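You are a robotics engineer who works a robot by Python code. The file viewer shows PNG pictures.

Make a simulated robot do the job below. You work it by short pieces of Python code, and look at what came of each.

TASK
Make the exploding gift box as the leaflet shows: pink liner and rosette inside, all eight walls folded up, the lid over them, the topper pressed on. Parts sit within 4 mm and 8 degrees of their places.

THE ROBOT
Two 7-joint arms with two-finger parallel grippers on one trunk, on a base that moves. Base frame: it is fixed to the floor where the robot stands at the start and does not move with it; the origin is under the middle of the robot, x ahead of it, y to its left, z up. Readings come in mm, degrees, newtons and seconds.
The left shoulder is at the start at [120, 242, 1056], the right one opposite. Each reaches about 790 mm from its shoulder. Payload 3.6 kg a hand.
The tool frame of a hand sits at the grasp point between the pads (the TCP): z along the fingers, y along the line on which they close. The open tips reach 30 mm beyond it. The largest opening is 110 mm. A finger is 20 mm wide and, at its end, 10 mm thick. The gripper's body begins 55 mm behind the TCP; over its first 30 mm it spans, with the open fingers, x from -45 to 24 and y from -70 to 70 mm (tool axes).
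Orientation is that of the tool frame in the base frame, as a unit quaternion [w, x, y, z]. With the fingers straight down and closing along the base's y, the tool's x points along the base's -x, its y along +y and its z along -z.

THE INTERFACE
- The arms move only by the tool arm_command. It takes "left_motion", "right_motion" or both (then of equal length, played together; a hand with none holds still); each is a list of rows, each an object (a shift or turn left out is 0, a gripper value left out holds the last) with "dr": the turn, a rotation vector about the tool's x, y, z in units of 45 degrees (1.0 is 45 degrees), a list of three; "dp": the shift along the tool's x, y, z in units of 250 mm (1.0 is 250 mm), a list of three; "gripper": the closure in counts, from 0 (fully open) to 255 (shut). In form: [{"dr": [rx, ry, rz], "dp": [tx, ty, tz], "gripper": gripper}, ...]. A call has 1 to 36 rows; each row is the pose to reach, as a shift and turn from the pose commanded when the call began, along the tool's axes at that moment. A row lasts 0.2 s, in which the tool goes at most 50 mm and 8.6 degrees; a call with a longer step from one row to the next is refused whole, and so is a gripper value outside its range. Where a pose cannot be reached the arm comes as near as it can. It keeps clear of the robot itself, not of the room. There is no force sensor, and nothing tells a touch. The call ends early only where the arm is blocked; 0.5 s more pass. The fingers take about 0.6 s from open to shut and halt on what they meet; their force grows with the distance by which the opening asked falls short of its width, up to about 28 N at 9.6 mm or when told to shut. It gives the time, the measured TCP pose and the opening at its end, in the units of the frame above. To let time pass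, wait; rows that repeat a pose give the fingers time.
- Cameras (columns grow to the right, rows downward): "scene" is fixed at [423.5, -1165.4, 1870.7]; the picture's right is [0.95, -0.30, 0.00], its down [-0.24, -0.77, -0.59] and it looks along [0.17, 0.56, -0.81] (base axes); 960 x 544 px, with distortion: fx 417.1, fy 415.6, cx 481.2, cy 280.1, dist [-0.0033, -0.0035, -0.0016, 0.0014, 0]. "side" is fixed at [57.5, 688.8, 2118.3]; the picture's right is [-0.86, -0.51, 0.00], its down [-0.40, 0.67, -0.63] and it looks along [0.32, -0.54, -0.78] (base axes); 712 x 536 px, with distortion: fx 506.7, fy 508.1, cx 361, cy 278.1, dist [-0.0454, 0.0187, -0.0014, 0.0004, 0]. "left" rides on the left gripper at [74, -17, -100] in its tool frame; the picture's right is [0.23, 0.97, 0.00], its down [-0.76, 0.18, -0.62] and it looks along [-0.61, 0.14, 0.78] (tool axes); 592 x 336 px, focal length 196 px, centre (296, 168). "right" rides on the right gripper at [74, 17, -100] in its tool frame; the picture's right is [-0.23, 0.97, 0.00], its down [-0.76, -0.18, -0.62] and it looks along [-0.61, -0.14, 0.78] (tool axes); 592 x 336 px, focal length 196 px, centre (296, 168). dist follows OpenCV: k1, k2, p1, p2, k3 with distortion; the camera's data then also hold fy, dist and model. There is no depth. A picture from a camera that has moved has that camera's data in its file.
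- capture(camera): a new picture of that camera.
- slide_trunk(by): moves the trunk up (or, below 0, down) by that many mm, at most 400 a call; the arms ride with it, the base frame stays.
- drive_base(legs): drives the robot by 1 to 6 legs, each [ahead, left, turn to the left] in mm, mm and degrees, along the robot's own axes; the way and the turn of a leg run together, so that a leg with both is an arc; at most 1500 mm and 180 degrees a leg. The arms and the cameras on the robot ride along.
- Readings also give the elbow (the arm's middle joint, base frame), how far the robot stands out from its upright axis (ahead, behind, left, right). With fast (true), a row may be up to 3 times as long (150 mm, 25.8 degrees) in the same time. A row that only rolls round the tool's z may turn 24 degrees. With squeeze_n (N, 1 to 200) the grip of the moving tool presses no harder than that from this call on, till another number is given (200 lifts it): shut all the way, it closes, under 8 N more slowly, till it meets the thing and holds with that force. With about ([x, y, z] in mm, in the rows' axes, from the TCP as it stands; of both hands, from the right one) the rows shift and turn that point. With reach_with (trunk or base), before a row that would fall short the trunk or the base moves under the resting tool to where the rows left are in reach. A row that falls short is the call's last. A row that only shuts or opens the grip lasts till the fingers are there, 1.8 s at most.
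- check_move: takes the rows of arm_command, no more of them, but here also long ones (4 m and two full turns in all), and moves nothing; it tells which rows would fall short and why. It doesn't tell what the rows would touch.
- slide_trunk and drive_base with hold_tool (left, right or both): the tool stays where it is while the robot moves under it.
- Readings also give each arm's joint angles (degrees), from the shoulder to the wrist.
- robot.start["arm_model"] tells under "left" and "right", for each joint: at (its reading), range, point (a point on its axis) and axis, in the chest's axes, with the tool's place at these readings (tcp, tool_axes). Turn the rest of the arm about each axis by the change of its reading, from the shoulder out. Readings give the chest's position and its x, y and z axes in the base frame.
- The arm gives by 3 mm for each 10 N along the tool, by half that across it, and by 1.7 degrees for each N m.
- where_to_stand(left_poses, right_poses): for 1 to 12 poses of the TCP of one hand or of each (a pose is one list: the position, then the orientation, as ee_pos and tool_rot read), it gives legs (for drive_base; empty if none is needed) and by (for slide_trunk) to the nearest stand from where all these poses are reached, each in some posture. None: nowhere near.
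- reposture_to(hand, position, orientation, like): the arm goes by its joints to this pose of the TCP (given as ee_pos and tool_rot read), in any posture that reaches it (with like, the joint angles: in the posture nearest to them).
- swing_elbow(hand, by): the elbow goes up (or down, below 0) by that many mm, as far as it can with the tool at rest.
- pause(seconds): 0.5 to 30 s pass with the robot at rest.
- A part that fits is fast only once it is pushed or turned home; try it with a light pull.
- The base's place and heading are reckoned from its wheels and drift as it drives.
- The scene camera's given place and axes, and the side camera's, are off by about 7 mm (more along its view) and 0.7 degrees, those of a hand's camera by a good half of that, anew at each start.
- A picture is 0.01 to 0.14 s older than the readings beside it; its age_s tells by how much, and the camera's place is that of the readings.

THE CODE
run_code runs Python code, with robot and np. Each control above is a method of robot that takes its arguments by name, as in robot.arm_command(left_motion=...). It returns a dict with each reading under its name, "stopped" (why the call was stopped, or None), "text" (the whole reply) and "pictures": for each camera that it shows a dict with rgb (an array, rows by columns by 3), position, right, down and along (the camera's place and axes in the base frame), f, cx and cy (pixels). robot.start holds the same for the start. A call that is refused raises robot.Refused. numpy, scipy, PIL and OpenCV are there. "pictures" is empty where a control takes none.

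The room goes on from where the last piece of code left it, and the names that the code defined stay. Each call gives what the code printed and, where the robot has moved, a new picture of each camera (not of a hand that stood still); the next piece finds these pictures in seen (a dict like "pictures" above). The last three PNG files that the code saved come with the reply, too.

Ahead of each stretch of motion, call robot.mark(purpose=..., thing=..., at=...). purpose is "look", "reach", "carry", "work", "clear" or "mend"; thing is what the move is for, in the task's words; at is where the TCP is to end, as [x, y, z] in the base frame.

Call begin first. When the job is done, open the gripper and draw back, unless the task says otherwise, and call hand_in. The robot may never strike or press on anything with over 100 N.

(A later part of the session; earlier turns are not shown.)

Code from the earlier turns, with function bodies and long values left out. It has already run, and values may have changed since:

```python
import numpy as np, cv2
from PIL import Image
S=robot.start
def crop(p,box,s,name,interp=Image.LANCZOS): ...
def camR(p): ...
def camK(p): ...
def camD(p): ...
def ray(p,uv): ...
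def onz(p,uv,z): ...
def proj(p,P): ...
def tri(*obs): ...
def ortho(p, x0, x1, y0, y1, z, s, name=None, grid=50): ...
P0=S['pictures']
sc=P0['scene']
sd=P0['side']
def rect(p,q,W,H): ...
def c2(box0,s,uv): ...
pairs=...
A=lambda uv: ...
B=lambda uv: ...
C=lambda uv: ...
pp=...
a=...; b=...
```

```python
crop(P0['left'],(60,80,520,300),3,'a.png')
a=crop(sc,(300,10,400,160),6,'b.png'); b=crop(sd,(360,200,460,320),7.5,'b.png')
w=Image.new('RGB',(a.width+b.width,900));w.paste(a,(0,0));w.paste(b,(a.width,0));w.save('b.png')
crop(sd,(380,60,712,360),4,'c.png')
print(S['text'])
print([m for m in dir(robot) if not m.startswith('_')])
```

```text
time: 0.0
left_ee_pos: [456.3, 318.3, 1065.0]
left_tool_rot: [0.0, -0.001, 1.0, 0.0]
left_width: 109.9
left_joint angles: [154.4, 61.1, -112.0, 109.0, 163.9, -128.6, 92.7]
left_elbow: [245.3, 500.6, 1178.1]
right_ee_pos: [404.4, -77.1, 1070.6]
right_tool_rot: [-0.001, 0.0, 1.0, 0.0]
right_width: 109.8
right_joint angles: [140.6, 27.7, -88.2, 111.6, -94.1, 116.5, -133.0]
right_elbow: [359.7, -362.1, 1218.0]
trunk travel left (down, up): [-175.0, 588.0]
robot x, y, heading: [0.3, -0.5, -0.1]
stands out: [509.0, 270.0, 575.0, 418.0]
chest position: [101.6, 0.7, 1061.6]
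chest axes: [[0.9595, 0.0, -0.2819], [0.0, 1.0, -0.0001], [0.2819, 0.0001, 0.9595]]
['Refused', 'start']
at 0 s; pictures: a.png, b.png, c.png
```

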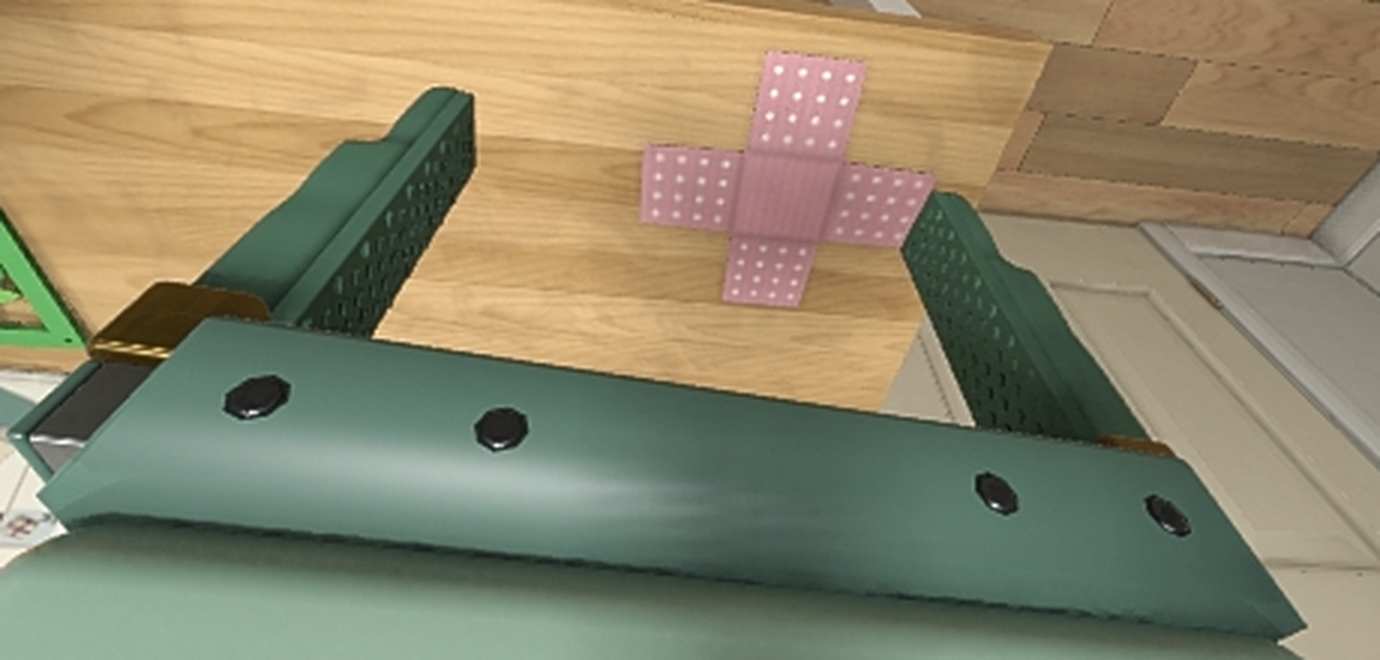

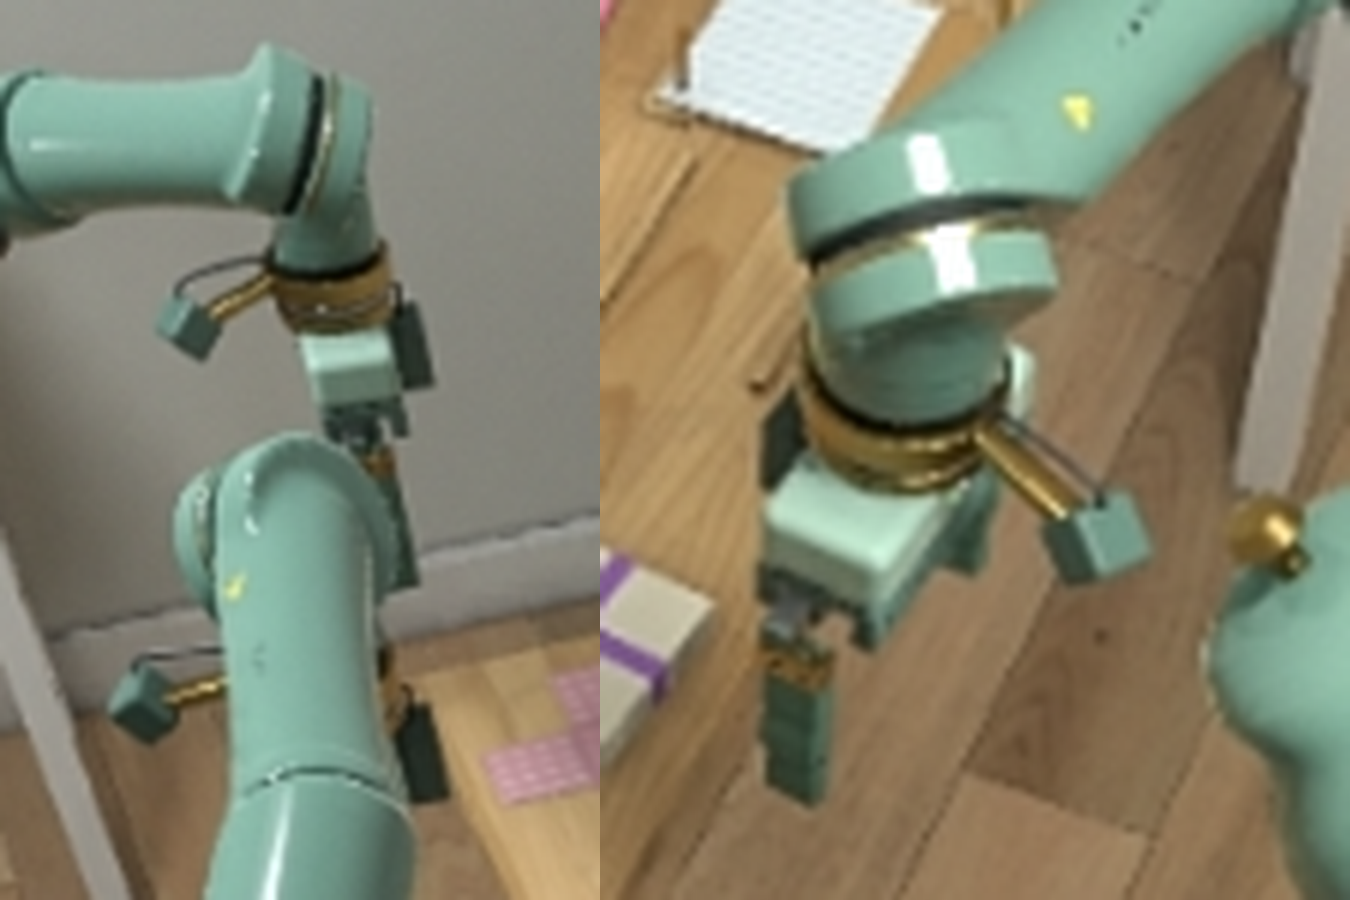

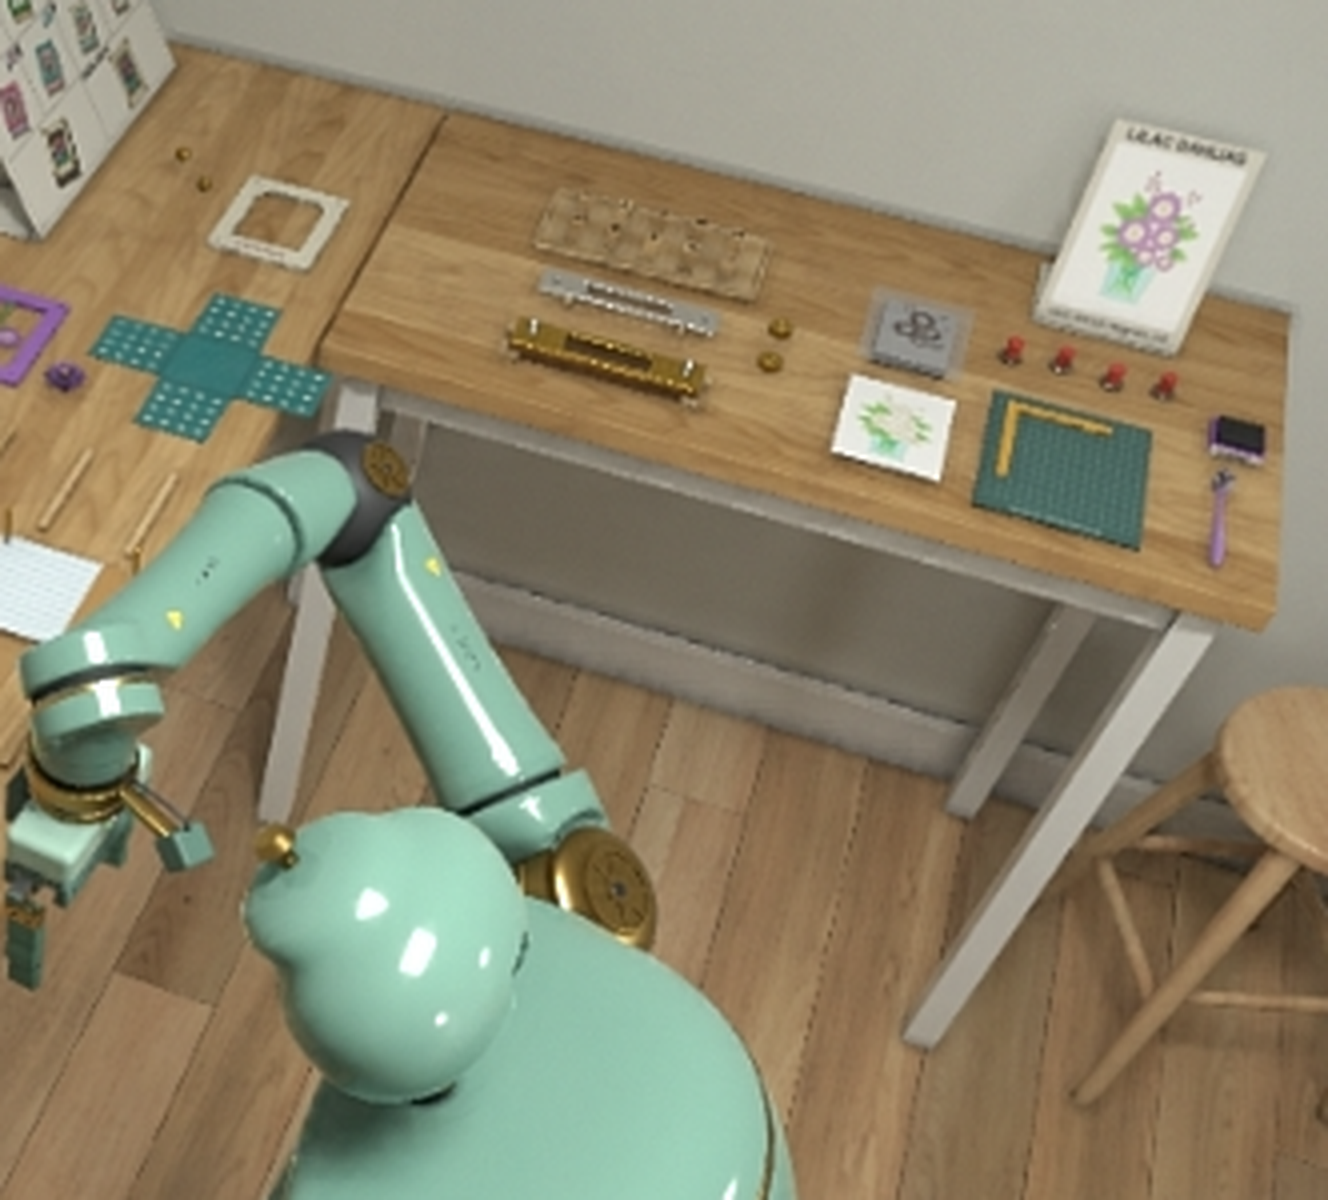

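```python
from scipy.spatial.transform import Rotation as Ro, Slerp
from scipy.optimize import least_squares
import time, json
np.set_printoptions(suppress=True,precision=2,linewidth=160)
def q2R(q): return Ro.from_quat([q[1],q[2],q[3],q[0]]).as_matrix()
def R2q(R): q=Ro.from_matrix(R).as_quat(); return [q[3],q[0],q[1],q[2]]
def rot(ax,deg): ax=np.array(ax,float); return Ro.from_rotvec(ax/np.linalg.norm(ax)*np.radians(deg)).as_matrix()
def Rz(d): return rot([0,0,1],d)
RD=np.diag([-1.,1,-1])
def Rdown(yaw,pitch=0): return Rz(yaw)@rot([0,1,0],-pitch)@RD   # yaw 0: camera on -x side; pitch>0: fingers point ahead (away from camera side)
AM=S['arm_model']
def fk(h,q,allp=False):
    m=AM[h];R=np.eye(3);t=np.zeros(3);pts=[];axs=[]
    for i in range(7):
        p=np.array(m['point'][i]);a=np.array(m['axis'][i]);a=a/np.linalg.norm(a)
        pts.append(R@p+t);axs.append(R@a)
        Ri=rot(a,q[i]-m['at'][i]); t=t+R@(p-Ri@p); R=R@Ri
    P=R@np.array(m['tcp'])+t; Rt=R@np.array(m['tool_axes']).T
    return (P,Rt,np.array(pts),np.array(axs)) if allp else (P,Rt)
def chest(r): return np.array(r['chest position']),np.array(r['chest axes']).T
def ik(h,P,R,ch,q0,it=60,margin=3):
    cp,cR=ch;Pc=cR.T@(np.array(P)-cp);Rc=cR.T@R;q=np.array(q0,float);rg=np.array(AM[h]['range']);lo=rg[:,0]+margin;hi=rg[:,1]-margin
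    for k in range(it):
        p,r,pts,axs=fk(h,q,True)
        e=np.r_[Pc-p,200*Ro.from_matrix(Rc@r.T).as_rotvec()]
        if np.linalg.norm(e)<0.2:break
        J=np.vstack([np.cross(axs,p-pts).T,200*axs.T])
        w=np.ones(7)
        for _ in range(3):
            Jw=J*w;dq=np.degrees(w*(Jw.T@np.linalg.solve(Jw@Jw.T+25*np.eye(6),e)))
            bad=((q<=lo+1e-6)&(dq<0))|((q>=hi-1e-6)&(dq>0))
            if not bad.any():break
            w[bad]=0
        dq*=min(1,15/max(abs(dq).max(),1e-9));q=np.clip(q+dq,lo,hi)
    return q,float(np.linalg.norm(e))
for h in ('left','right'):
    cp,cR=chest(S);p,r=fk(h,S[h+'_joint angles']);print(cp+cR@p,S[h+'_ee_pos'])
    pic=P0[h];Rt=q2R(S[h+'_tool_rot']);print(Rt.T@(pic['position']-np.array(S[h+'_ee_pos'])));print(np.round(camR(pic)@Rt,4))
# dots
def blank_dots(par):
    # par: first row radius, radial pitch, cross pitch
    r0,pr,pc=par;out=[]
    for k in range(4):
        for i in range(4):
            for j in range(4): out.append(Rz(90*k)@np.array([r0+pr*i,(j-1.5)*pc,0]))
    return np.array(out)
def refine_dot(gray,uv,rad):
    x,y=uv;H,W=gray.shape
    for _ in range(4):
        r=int(np.ceil(rad))+1;xi,yi=int(round(x)),int(round(y))
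        if xi-r<0 or yi-r<0 or xi+r>=W or yi+r>=H:return None
        pa=gray[yi-r:yi+r+1,xi-r:xi+r+1];Y,X=np.mgrid[yi-r:yi+r+1,xi-r:xi+r+1]
        m=np.clip(rad+.5-np.hypot(X-x,Y-y),0,1);v=pa[m>0];bg=np.percentile(v,40);mx=v.max()
        if mx-bg<12:return None
        w=np.clip(pa-bg-0.15*(mx-bg),0,None)*m;x=(w*X).sum()/w.sum();y=(w*Y).sum()/w.sum()
    return np.array([x,y]),mx-bg
def find_dots(p,P3,pitch=15,maxd=0.45):
    g=p['rgb'].astype(float).mean(2);uv=proj(p,P3)
    out={}
    for i,u in enumerate(uv):
        d=min(np.linalg.norm(proj(p,P3[i]+[pitch,0,0])[0]-u),np.linalg.norm(proj(p,P3[i]+[0,pitch,0])[0]-u))
        r=refine_dot(g,u,0.42*d)
        if r is not None and np.linalg.norm(r[0]-u)<maxd*d: out[i]=r[0]
    return out
def place(L,c,yaw): return L@Rz(yaw).T+np.array(c)
def fit_flat(p,c,yaw,par,freepar=True,n=3):
    x=np.r_[c[0],c[1],yaw,par]
    for _ in range(n):
        D=find_dots(p,place(blank_dots(x[3:]),[x[0],x[1],c[2]],x[2]),par[2]);idx=list(D);U=np.array([D[i] for i in idx])
        def f(x):
            pp=x[3:] if freepar else par
            return np.r_[(proj(p,place(blank_dots(pp),[x[0],x[1],c[2]],x[2])[idx])-U).ravel(),0.001*(x[3:]-par)]
        s=least_squares(f,x,loss='cauchy',f_scale=0.3);x=s.x
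    return x,len(idx),np.median(abs(s.fun))
print('pink left',fit_flat(P0['left'],[591,404,800],6,[44,15.3,15.3]))
print('pink side',fit_flat(sd,[596,403,800],6,[44,15.3,15.3]))
print('teal scene',fit_flat(sc,[693.5,-982,800],6,[52,18.3,18.3]))
print('teal side',fit_flat(sd,[703,-985,800],6,[52,18.3,18.3]))
```

```text
[ 454.8   318.12 1064.62] [456.3, 318.3, 1065.0]
[  74.74  -18.35 -100.3 ]
[[ 0.23  0.97  0.  ]
 [-0.76  0.18 -0.62]
 [-0.61  0.14  0.78]]
[ 403.47  -77.33 1071.  ] [404.4, -77.1, 1070.6]
[  73.5    16.1  -100.55]
[[-0.23  0.97 -0.  ]
 [-0.76 -0.18 -0.62]
 [-0.61 -0.14  0.78]]
pink left (array([591.66, 405.77,   6.44,  46.72,  15.47,  15.45]), 64, np.float64(0.054419109707566804))
pink side (array([596.62, 402.04,   5.93,  46.32,  15.28,  15.3 ]), 64, np.float64(0.04165511361509289))
teal scene (array([ 693.87, -981.14,    6.01,   55.11,   18.56,   18.51]), 64, np.float64(0.05005707068369247))
teal side (array([ 705.43, -982.78,    5.56,   55.28,   18.6 ,   18.53]), 64, np.float64(0.06726358550631062))
at 0 s; pictures: none, as the robot has not moved
```

```python
CMD={h:[np.array(S[h+'_ee_pos'],float),q2R(S[h+'_tool_rot'])] for h in ('left','right')}
GR={'left':0,'right':0}
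LAST=S; LOG=[]
def cnt(w): return float(np.clip((110-w)/110*255,0,255))
def sync(r,hs=('left','right')):
    for h in hs: CMD[h]=[np.array(r[h+'_ee_pos'],float),q2R(r[h+'_tool_rot'])]
def ang(Ra,Rb): return np.degrees(Ro.from_matrix(Ra.T@Rb).magnitude())
def dense(start,wps,blend=0):
    # start,(P,R,g); returns dense list
    out=[start]
    for P,R,g in wps:
        P0_,R0,g0=out[-1];P=np.array(P,float);g=g0 if g is None else g;R=R0 if R is None else R
        n=max(1,int(max(np.linalg.norm(P-P0_)/1.0,ang(R0,R)/0.2)));rv=Ro.from_matrix(R0.T@R).as_rotvec()
        for i in range(1,n+1):
            s=i/n;out.append((P0_+(P-P0_)*s,R0@Ro.from_rotvec(rv*s).as_matrix(),g0+(g-g0)*s))
    if blend:
        Ps=np.array([o[0] for o in out]);N=len(Ps);Q=Ps.copy()
        for i in range(N):
            k=min(blend,i,N-1-i);Q[i]=Ps[i-k:i+k+1].mean(0)
        out=[(Q[i],o[1],o[2]) for i,o in enumerate(out)]
    return out
def plan(h,wps,v=35,w=7,blend=0,n=None,start=None,ease=True):
    D=dense(start or (CMD[h][0],CMD[h][1],GR[h]),wps,blend)
    c=np.r_[0,np.cumsum([max(np.linalg.norm(a[0]-b[0])/v,ang(a[1],b[1])/w,1e-6) for a,b in zip(D,D[1:])])]
    if n is None: n=max(1,int(np.ceil(c[-1]+(1.0 if ease and c[-1]>1.5 else 0))))
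    sp=np.ones(n)
    if ease and n>2: sp[0]=sp[-1]=0.5
    s=np.cumsum(sp)/sp.sum()*c[-1];out=[]
    for x in s:
        i=min(max(np.searchsorted(c,x),1),len(D)-1);t=np.clip((x-c[i-1])/(c[i]-c[i-1]),0,1);a,b=D[i-1],D[i]
        out.append((a[0]+(b[0]-a[0])*t,a[1]@Ro.from_rotvec(Ro.from_matrix(a[1].T@b[1]).as_rotvec()*t).as_matrix(),a[2]+(b[2]-a[2])*t))
    return out
def torows(h,path):
    P0_,R0=CMD[h]
    return [{'dp':(R0.T@(P-P0_)/250).tolist(),'dr':(np.degrees(Ro.from_matrix(R0.T@R).as_rotvec())/45).tolist(),'gripper':int(round(g))} for P,R,g in path]
def report(r,hs):
    if r['stopped']: print('STOPPED',r['stopped'])
    for h in hs:
        P=np.array(r[h+'_ee_pos']);R=q2R(r[h+'_tool_rot'])
        print(h,'t',r['time'],'pos',P,'err',(P-CMD[h][0]).round(2),'rot err',np.degrees(Ro.from_matrix(R@CMD[h][1].T).as_rotvec()).round(2),'w',r[h+'_width'],'q',r[h+'_joint angles'])
def go(left=None,right=None,**kw):
    global LAST
    pa={h:list(p) for h,p in (('left',left),('right',right)) if p};n=max(len(p) for p in pa.values())
    for h in pa: pa[h]+=[pa[h][-1]]*(n-len(pa[h]))
    for s in range(0,n,36):
        r=robot.arm_command(**{h+'_motion':torows(h,p[s:s+36]) for h,p in pa.items()},**kw);LAST=r;LOG.append(r)
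        for h,p in pa.items():
            e=p[s:s+36][-1];CMD[h]=[e[0].copy(),e[1].copy()];GR[h]=e[2]
        if r['stopped']: report(r,pa);print(r['text']);sync(r,pa);return r
    report(r,pa);return r
def chk(h,path):
    r=robot.check_move(**{h+'_motion':torows(h,path)});return r['text']
PL=np.array([592,405,800.]);YL=6.2
robot.mark(purpose='reach',thing='pink liner',at=(PL+Rz(YL)@[-48,0,30]).tolist())
p=plan('left',[(PL+Rz(YL)@[-48,0,110],Rdown(YL),cnt(84))],v=38)
print(len(p),chk('left',p+[(PL+Rz(YL)@[-48,0,28],Rdown(YL),cnt(84))]))
r=go(left=p);print(r['text']);print(r['pictures'].keys())
```

```text
7 every row is in reach
left t 2.7 pos [543.8 398.3 909.3] err [-0.48 -1.52 -0.7 ] rot err [-0.01  0.11 -0.01] w 84.1 q [126.0, 64.0, -108.4, 93.6, 133.1, -108.0, 68.9]
time: 2.7
left_ee_pos: [543.8, 398.3, 909.3]
left_tool_rot: [-0.001, -0.054, 0.999, 0.0]
left_width: 84.1
left_joint angles: [126.0, 64.0, -108.4, 93.6, 133.1, -108.0, 68.9]
left_elbow: [274.5, 510.9, 1103.2]
right_ee_pos: [404.5, -76.8, 1070.7]
right_tool_rot: [-0.001, 0.0, 1.0, 0.0]
right_width: 109.8
right_joint angles: [140.6, 27.6, -88.2, 111.5, -94.1, 116.5, -133.1]
right_elbow: [361.0, -360.2, 1221.2]
left joints allow a turn about the tool's z of: [270.0, -110.0]
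trunk travel left (down, up): [-175.0, 588.0]
robot x, y, heading: [0.3, -0.5, -0.1]
stands out: [602.0, 270.0, 579.0, 418.0]
chest position: [101.6, 0.7, 1061.6]
chest axes: [[0.9595, 0.0, -0.2818], [0.0, 1.0, -0.0001], [0.2818, 0.0001, 0.9595]]
dict_keys([])
at 3 s; pictures: scene, left, side
```

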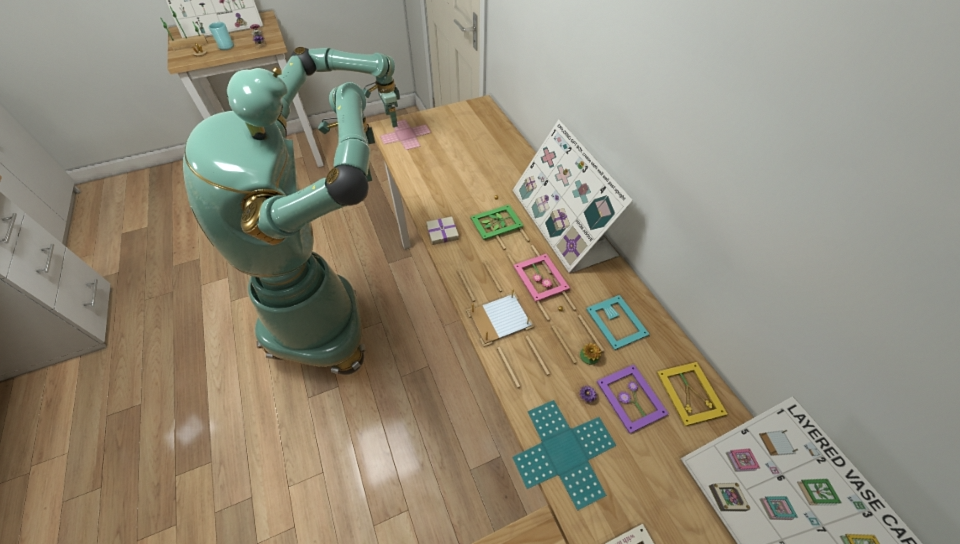

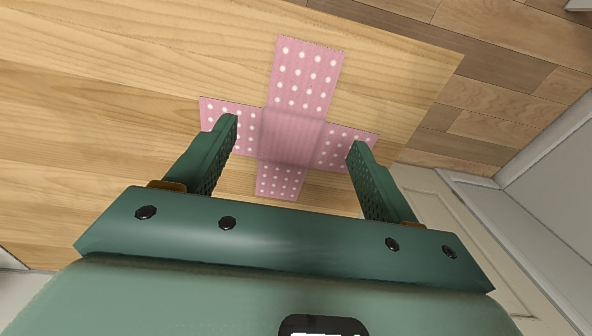

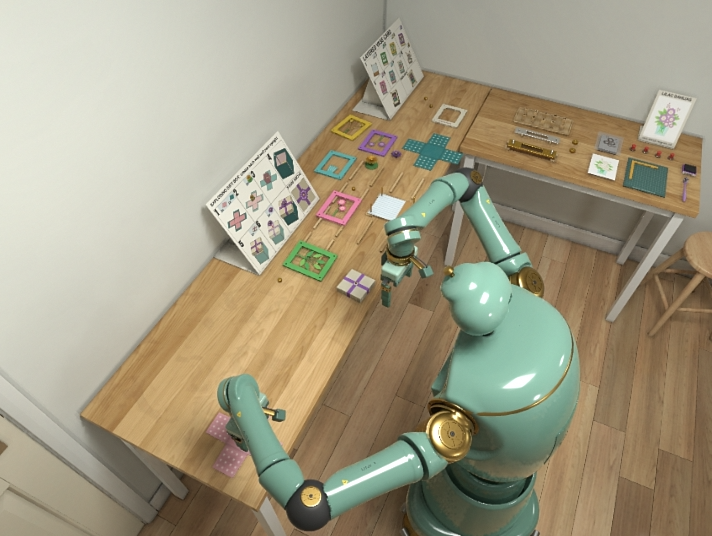

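```python
L1=seen['left'];print({k:v for k,v in L1.items() if k!='rgb'})
Rt=q2R(LAST['left_tool_rot']);print(Rt.T@(L1['position']-np.array(LAST['left_ee_pos'])));print(np.round(camR(L1)@Rt,4).tolist())
for z in (800,803,806):
    print(z,fit_flat(L1,[591,404,z],6.3,[46.5,15.4,15.4]),fit_flat(P0['left'],[591,404,z],6.3,[46.5,15.4,15.4])[0])
c=robot.capture(camera='left');print(c['text']);print({k:v for k,v in c['pictures']['left'].items() if k!='rgb'})
crop(L1,(180,20,400,210),6,'a.png')
def multi(items,name,s):
    ims=[np.array(crop(p,b,s,name)) for p,b in items];H=max(i.shape[0] for i in ims)
    Image.fromarray(np.hstack([np.pad(i,((0,H-i.shape[0]),(0,4),(0,0))) for i in ims])).save(name)
multi([(P0['left'],(195,100,230,145)),(P0['left'],(350,130,390,175))],'b.png',20)
multi([(L1,(212,105,247,150)),(L1,(335,130,375,175))],'c.png',20)
```

```text
{'position': array([ 471.7,  374.9, 1010.4]), 'right': array([-0.33,  0.94, -0.  ]), 'down': array([0.74, 0.26, 0.62]), 'along': array([ 0.59,  0.2 , -0.78]), 'f': 195.5, 'cx': 296.0, 'cy': 168.0, 'age_s': 0.046}
[  74.4   -15.48 -100.95]
[[0.2255, 0.9742, 0.0021], [-0.7631, 0.178, -0.6213], [-0.6057, 0.1386, 0.7835]]
800 (array([590.85, 407.16,   6.29,  46.95,  15.61,  15.53]), 59, np.float64(0.11974853155700771)) [591.66 405.77   6.44  46.72  15.47  15.45]
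803 (array([589.15, 406.7 ,   6.28,  46.28,  15.39,  15.31]), 59, np.float64(0.11908304975662531)) [589.93 404.9    6.44  46.34  15.34  15.32]
806 (array([587.45, 406.24,   6.28,  45.61,  15.17,  15.09]), 59, np.float64(0.11852454537989843)) [588.2  404.03   6.44  45.96  15.22  15.19]
taken
{'position': array([ 471.7,  374.9, 1010.4]), 'right': array([-0.33,  0.94, -0.  ]), 'down': array([0.74, 0.26, 0.62]), 'along': array([ 0.59,  0.2 , -0.78]), 'f': 195.5, 'cx': 296.0, 'cy': 168.0, 'age_s': 0.046}
at 3 s; pictures: a.png, b.png, c.png
```

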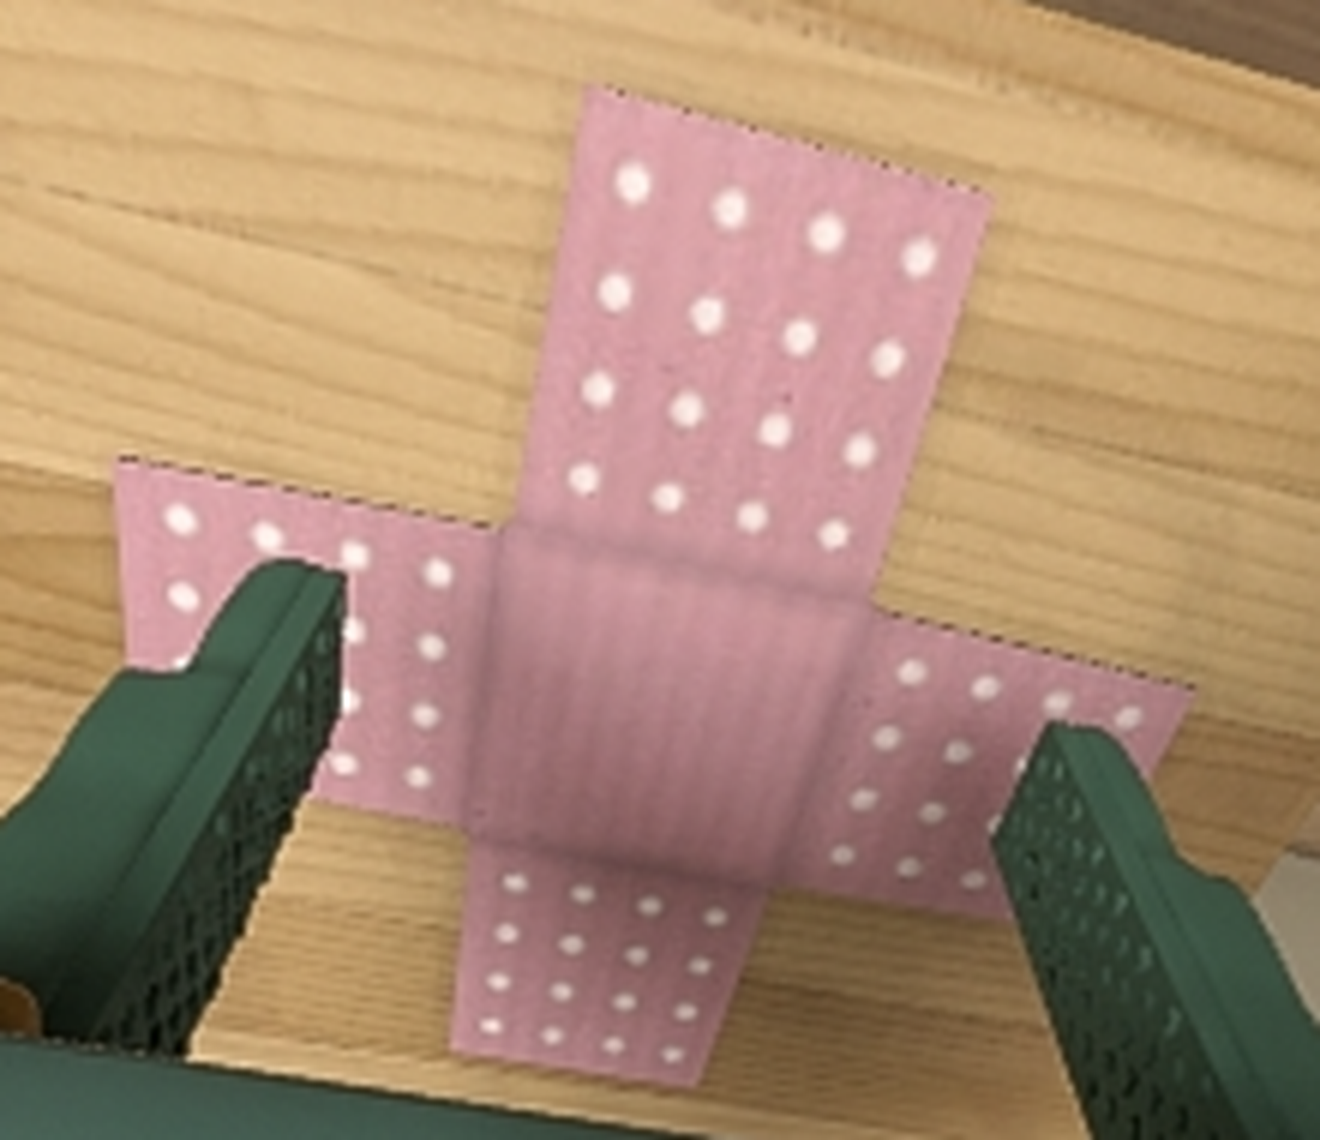

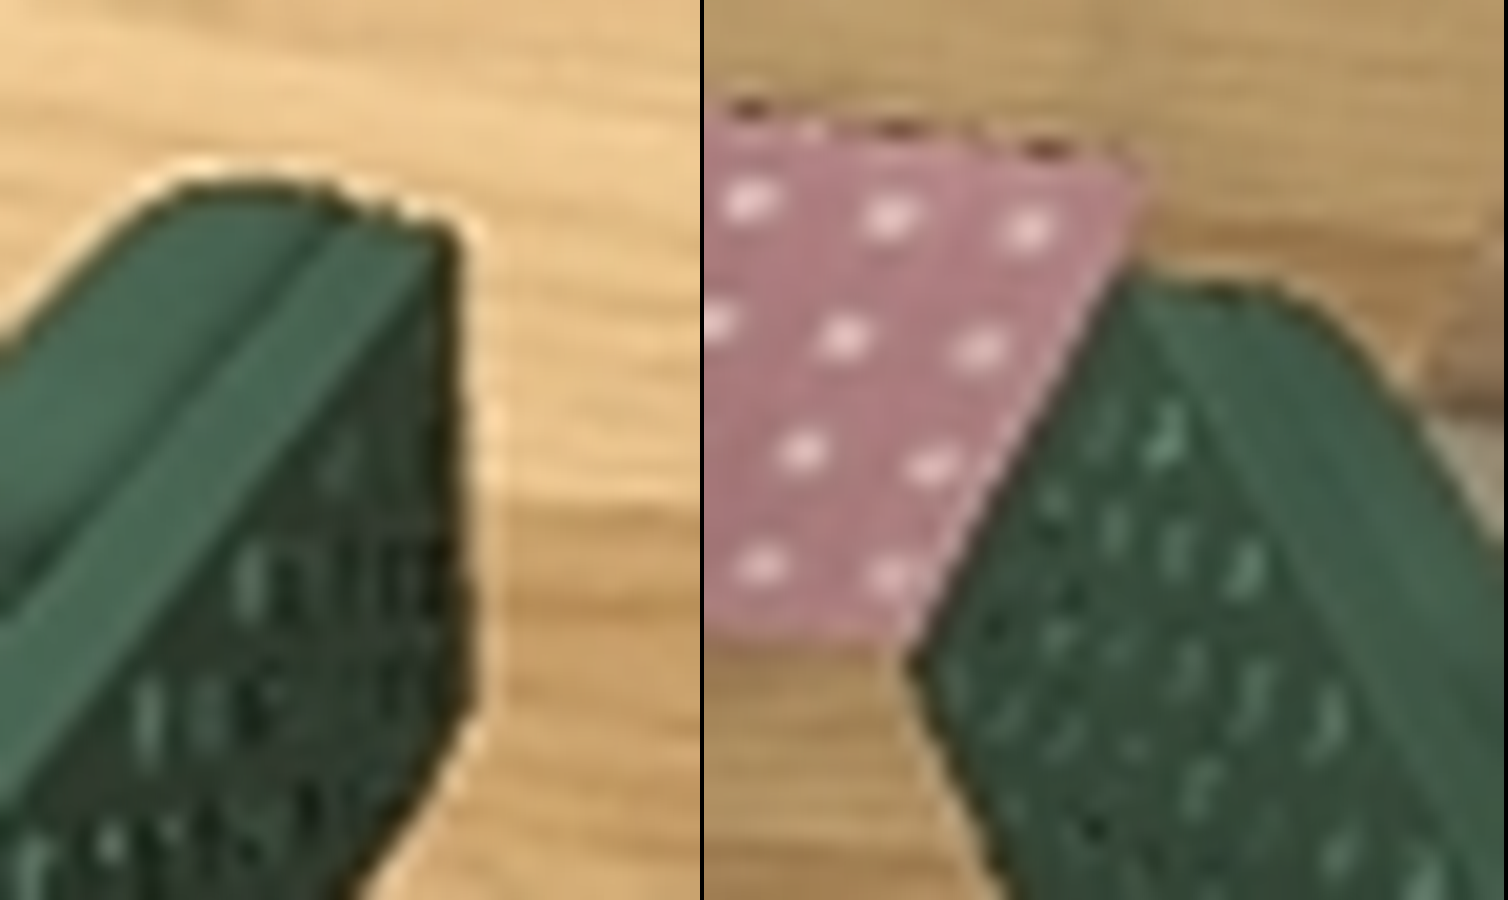

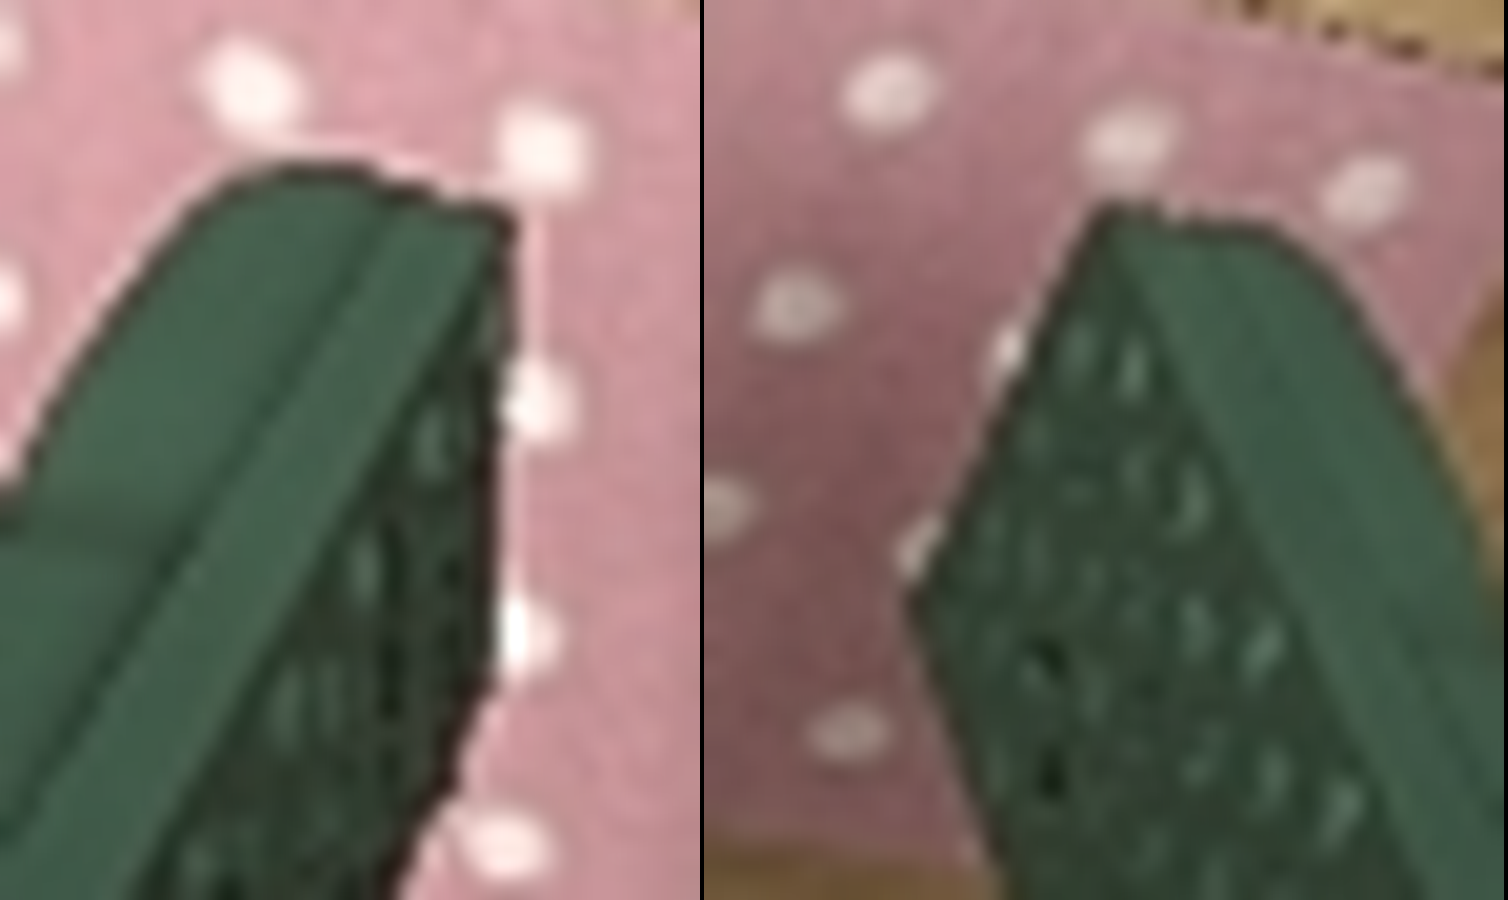

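```python
HE0={}
for h,sg in (('left',-1),('right',1)):
    Rt=q2R(S[h+'_tool_rot']);HE0[h]=(np.array([74,17*sg,-100.]),camR(P0[h])@Rt)
HE0['left']=(HE0['left'][0],Ro.from_matrix([HE0['left'][1],camR(L1)@q2R(LAST['left_tool_rot'])]).mean().as_matrix())
HE={h:np.zeros(6) for h in HE0}
def hcam(h,P,R,rgb=None,he=None):
    he=HE[h] if he is None else he;t,Rc=HE0[h];Rc=Rc@Ro.from_rotvec(np.radians(he[3:6])).as_matrix().T;M=Rc@R.T
    return {'rgb':rgb,'position':P+R@(t+he[:3]),'right':M[0],'down':M[1],'along':M[2],'f':195.5,'cx':295.5,'cy':167.5}
def pose_est(h,r,pic):
    # mean of the tool reading and of the tool pose implied by the camera's data
    R1=q2R(r[h+'_tool_rot']);R2=camR(pic).T@HE0[h][1];R=Ro.from_matrix([R1,R2]).mean().as_matrix()
    return (np.array(r[h+'_ee_pos'])+pic['position']-R@HE0[h][0])/2,R
TIPS={'left':[((10,-54.95,30),(217.6,110.9)),((-10,-54.95,30),(218.4,135.25)),((10,54.95,30),(370.8,142.4)),((-10,54.95,30),(359.3,162.6)),
((10,-42.05,30),(237.4,115.1)),((-10,-42.05,30),(236.35,138.75)),((10,42.05,30),(354.4,139.5)),((-10,42.05,30),(344.4,159.35))],'right':[]}
cm=hcam('left',np.zeros(3),np.eye(3));print(proj(cm,[t[0] for t in TIPS['left']])-np.array([t[1] for t in TIPS['left']]))
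V=[]
for r,pic,c in ((S,P0['left'],[591.66,405.77,800,6.44]),(LAST,L1,[590.85,407.16,800,6.29])):
    P,R=pose_est('left',r,pic);V.append((P,R,find_dots(pic,place(blank_dots([46.8,15.5,15.5]),c[:3],c[3]))))
def ba(V,x0,h='left'):
    n=len(V)
    def f(x):
        he=x[:6];res=[he[:3]/2.5,he[3:]/0.3]
        res.append(((proj(hcam(h,np.zeros(3),np.eye(3),he=he),[t[0] for t in TIPS[h]])-np.array([t[1] for t in TIPS[h]]))/0.6).ravel())
        D3=place(blank_dots(x[10:13]),x[6:9],x[9])
        for k,(P,R,D) in enumerate(V):
            d=x[13+6*k:19+6*k];res+= [d[:3]/0.6,d[3:]/0.08]
            cm=hcam(h,P+d[:3],Ro.from_rotvec(np.radians(d[3:])).as_matrix()@R,he=he)
            e=(proj(cm,D3[list(D)])-np.array(list(D.values()))).ravel()/0.12
            res.append(np.sign(e)*np.sqrt(4*np.log1p(e*e/4)))
        return np.concatenate(res)
    s=least_squares(f,np.r_[HE[h],x0,np.zeros(6*n)]);C=np.linalg.inv(s.jac.T@s.jac)
    print('he',s.x[:6],'+-',np.sqrt(np.diag(C))[:6]);print('obj',s.x[6:13],'+-',np.sqrt(np.diag(C))[6:13]);print('d',s.x[13:].reshape(-1,6),'cost',s.cost,len(s.fun));print('tips',s.fun[6:6+2*len(TIPS[h])]*.6)
    return s.x
x=ba(V,[591,406,802,6.3,46.5,15.4,15.4])
```

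```text
[[ 3.79  0.46]
 [ 3.09  0.96]
 [-2.92  0.07]
 [-2.24  0.05]
 [ 2.89  0.28]
 [ 2.5   0.84]
 [-2.14 -0.34]
 [-1.92  0.46]]
he [-3.53 -0.17  4.54 -0.41  0.29  0.02] +- [0.3  0.32 0.41 0.07 0.07 0.16]
obj [592.34 408.74 797.91   6.31  46.33  15.39  15.35] +- [0.9  0.62 1.41 0.16 0.21 0.07 0.07]
d [[-0.28 -0.12 -0.23 -0.02  0.01 -0.02]
 [ 0.28  0.13  0.23  0.06  0.04  0.02]] cost 102.96463824724079 278
tips [ 0.37 -0.76 -0.07  0.94 -0.35 -0.37 -0.19  0.4   0.39 -0.81  0.13  0.89 -0.09 -0.84 -0.32  0.79]
at 3 s; pictures: none, as the robot has not moved
```

```python
HE['left']=x[:6].copy();PL=x[6:9].copy();YL=x[9]
cm=hcam('left',V[1][0]+x[19:22],V[1][1],L1['rgb'])
for uv in [(586,84),(996,193),(112,458),(1197,690),(451,1052),(696,1090),(514,522),(873,603),(470,830),(772,892)]:
    print(Rz(-YL)@(onz(cm,c2((180,20),6,uv),PL[2])-PL))
off=np.array([0.2,0.8,0])
p=plan('left',[(np.r_[PL[:2],0]+Rz(YL)@[-48,0,840]+off,Rdown(YL),cnt(76))],v=30)
r=go(left=p)
```

```text
[-103.15  -32.35    0.  ]
[-103.52   31.46    0.  ]
[ -31.52 -103.82    0.  ]
[-31.6  103.15   0.  ]
[104.   -31.75   0.  ]
[104.4   31.81   0.  ]
[-35.63 -34.08   0.  ]
[-35.03  34.19   0.  ]
[ 34.28 -34.48   0.  ]
[36.55 33.85  0.  ]
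left t 4.4 pos [544.4 403.8 841.1] err [-0.43 -0.47  1.1 ] rot err [ 0.11  0.01 -0.23] w 75.5 q [116.4, 64.7, -108.0, 93.9, 123.1, -97.0, 63.9]
at 4 s; pictures: scene, left, side
```

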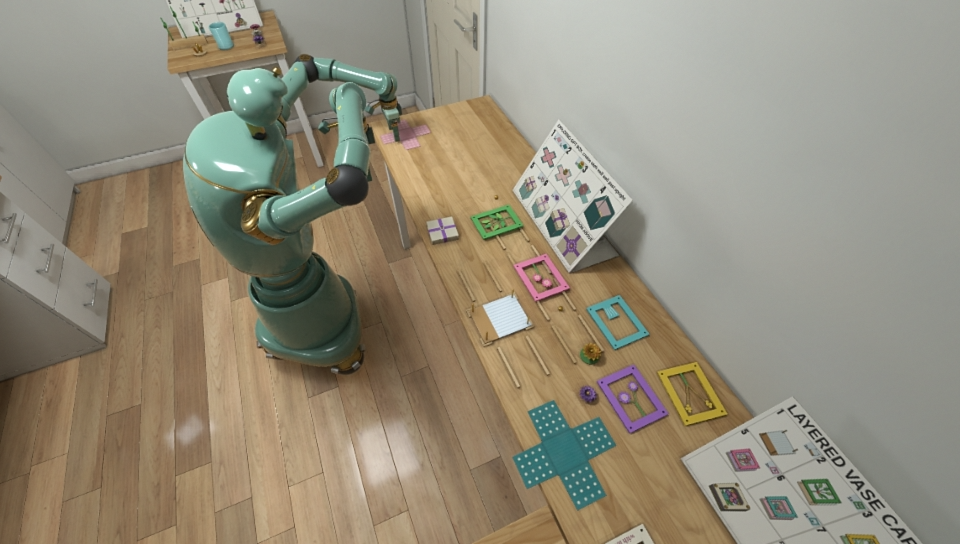

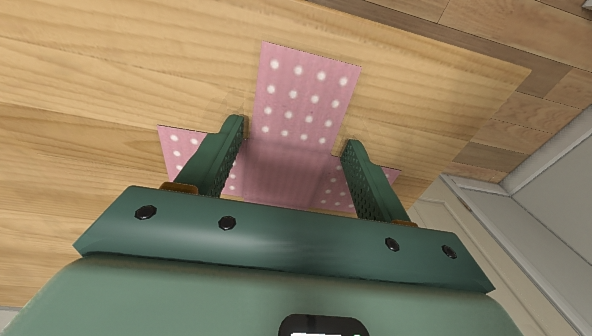

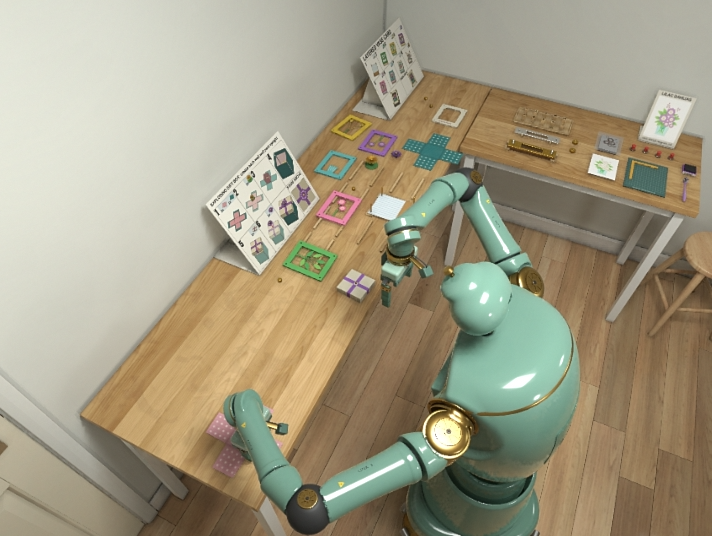

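```python
def pinkmask(rgb):
    a=rgb.astype(float);return (a[...,0]>a[...,1]+8)&(a[...,2]>a[...,1]-6)
def tealmask(rgb):
    a=rgb.astype(float);return (a[...,1]>a[...,0]+12)&(a[...,2]>a[...,1]-0.28*(a[...,1]-a[...,0]))
def find_dots2(p,P3,ax,kind,maxd=0.45,pitch=15.4):
    # ax: (n,2,3) in-plane axes of each dot; samples a rectified patch round each dot
    rgb=p['rgb'];g=rgb[...,1 if kind=='pink' else 0].astype(np.float32);mk=(pinkmask if kind=='pink' else tealmask)(rgb).astype(np.float32);out={}
    uv=proj(p,P3);t=np.linspace(-.5,.5,25);X,Y=np.meshgrid(t,t);rr=np.hypot(X,Y)
    for i,u0 in enumerate(uv):
        if (P3[i]-p['position'])@p['along']<20: continue
        a=(proj(p,P3[i]+ax[i][0]*2)[0]-u0)*pitch/2;b=(proj(p,P3[i]+ax[i][1]*2)[0]-u0)*pitch/2;u=u0.copy();ok=True
        if np.linalg.svd(np.c_[a,b])[1][1]<3.0: continue
        for _ in range(5):
            mx=(u[0]+X*a[0]+Y*b[0]).astype(np.float32);my=(u[1]+X*a[1]+Y*b[1]).astype(np.float32)
            if mx.min()<0 or my.min()<0 or mx.max()>rgb.shape[1]-1 or my.max()>rgb.shape[0]-1: ok=False;break
            pa=cv2.remap(g,mx,my,cv2.INTER_LINEAR);bg=np.median(pa[(rr>.33)&(rr<.5)]);top=pa[rr<.45].max()
            if top-bg<12: ok=False;break
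            w=np.clip(pa-bg-.3*(top-bg),0,None)*(rr<.42)
            if w.sum()<=0: ok=False;break
            u=u+a*(w*X).sum()/w.sum()+b*(w*Y).sum()/w.sum()
        if not ok: continue
        ring=(rr>.30)&(rr<.42);m=cv2.remap(mk,mx,my,cv2.INTER_LINEAR)
        if m[ring].mean()<.85 or pa[ring].min()<bg-0.7*(top-bg) : continue
        if np.linalg.norm(np.linalg.solve(np.c_[a,b],u-u0))<maxd: out[i]=u
    return out
PARP=[46.33,15.39,15.35]
AX0=np.array([[[1.,0,0],[0,1,0]]]*64)
L2=seen['left'];P,R=pose_est('left',LAST,L2);cm=hcam('left',P,R,L2['rgb'])
D=find_dots2(cm,place(blank_dots(PARP),PL,YL),AX0,'pink');print(len(D));V.append((P,R,D))
for k,pic in enumerate((P0['left'],L1)):
    cm=hcam('left',V[k][0],V[k][1],pic['rgb']);V[k]=(V[k][0],V[k][1],find_dots2(cm,place(blank_dots(PARP),PL,YL),AX0,'pink'));print(len(V[k][2]))
x=ba(V,np.r_[PL,YL,PARP]);print([v[0] for v in V])
def obj_in_tool(h,rgb,L,ax,P,R,kind,pitch=15.4,n=2):
    # L: model dots, (P,R): first guess of the object in the tool frame
    cm=hcam(h,np.zeros(3),np.eye(3),rgb)
    for _ in range(n):
        D=find_dots2(cm,L@R.T+P,ax@R.T,kind,pitch=pitch);idx=list(D);U=np.array([D[i] for i in idx])
        f=lambda x:(proj(cm,L[idx]@(Ro.from_rotvec(x[3:]).as_matrix()@R).T+x[:3])-U).ravel()
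        s=least_squares(f,np.r_[P,0,0,0],loss='cauchy',f_scale=0.2);P=s.x[:3];R=Ro.from_rotvec(s.x[3:]).as_matrix()@R
    return P,R,len(idx),np.median(abs(s.fun))
HE['left']=x[:6].copy();PL=x[6:9].copy();YL=x[9];PARP=list(x[10:13])
Po,Rob,n,e=obj_in_tool('left',L2['rgb'],blank_dots(PARP),AX0,R.T@(PL-P),R.T@Rz(YL),'pink');print(Po,np.degrees(Ro.from_matrix(Rob@RD.T).as_rotvec()),n,e, 'grip point',Po+Rob@[-48,0,0])
crop(L2,(150,30,420,220),5,'a.png')
```

```text
24
63
47
he [-3.43 -0.12  4.59 -0.42  0.25  0.07] +- [0.29 0.3  0.41 0.06 0.06 0.15]
obj [592.09 408.23 799.01   6.24  46.19  15.34  15.31] +- [0.66 0.48 0.94 0.16 0.16 0.05 0.05]
d [[-0.01 -0.24 -0.29 -0.02  0.04 -0.03]
 [ 0.31 -0.17  0.64  0.02  0.04 -0.01]
 [-0.29  0.41 -0.34  0.04 -0.04  0.03]] cost 49.09121819239522 308
tips [ 0.34 -0.71 -0.07  0.98 -0.34 -0.42 -0.17  0.34  0.36 -0.78  0.13  0.92 -0.09 -0.89 -0.31  0.74]
[array([ 455.95,  317.66, 1065.17]), array([543.5 , 398.99, 909.76]), array([543.78, 402.85, 840.74])]
[-48.83  -0.39  41.39] [ 0.16  0.06 -0.07] 24 0.051637590188427396 grip point [-0.83 -0.45 41.34]
at 4 s; pictures: a.png
```

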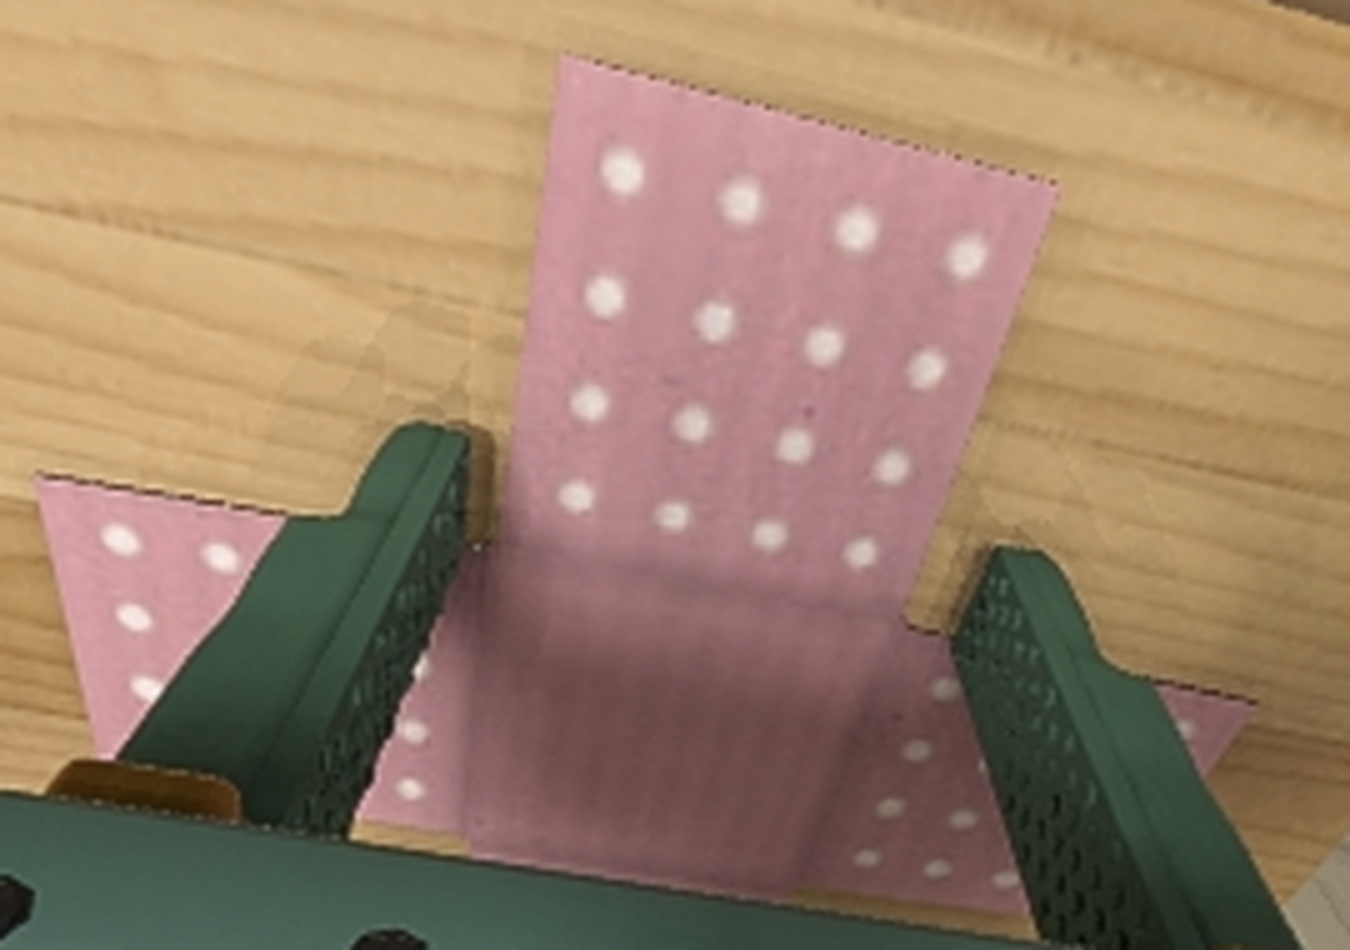

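```python
def snap(c): return robot.capture(camera=c)['pictures'][c]
P,R=CMD['left']
r=go(left=plan('left',[(P+R@[-0.5,-0.4,14.2],R,cnt(72))],v=8,n=3))
L3=snap('left')
Po2,Rob2,n,e=obj_in_tool('left',L3['rgb'],blank_dots(PARP),AX0,Po-[0,0,13],Rob,'pink');print(Po2,np.degrees(Ro.from_matrix(Rob2@RD.T).as_rotvec()),n,e, 'grip point',Po2+Rob2@[-48,0,0])
crop(L3,(150,30,420,220),5,'a.png')
```

```text
left t 5.5 pos [542.4 402.3 830.4] err [-2.97 -1.62  4.6 ] rot err [ 0.    0.   -0.23] w 72.3 q [114.7, 64.4, -107.9, 93.6, 121.8, -95.2, 63.1]
[-49.3    0.3   30.96] [ 0.01  0.06 -0.08] 21 0.06781831516246939 grip point [-1.3   0.23 30.9 ]
at 6 s; pictures: scene, left, side, a.png
```

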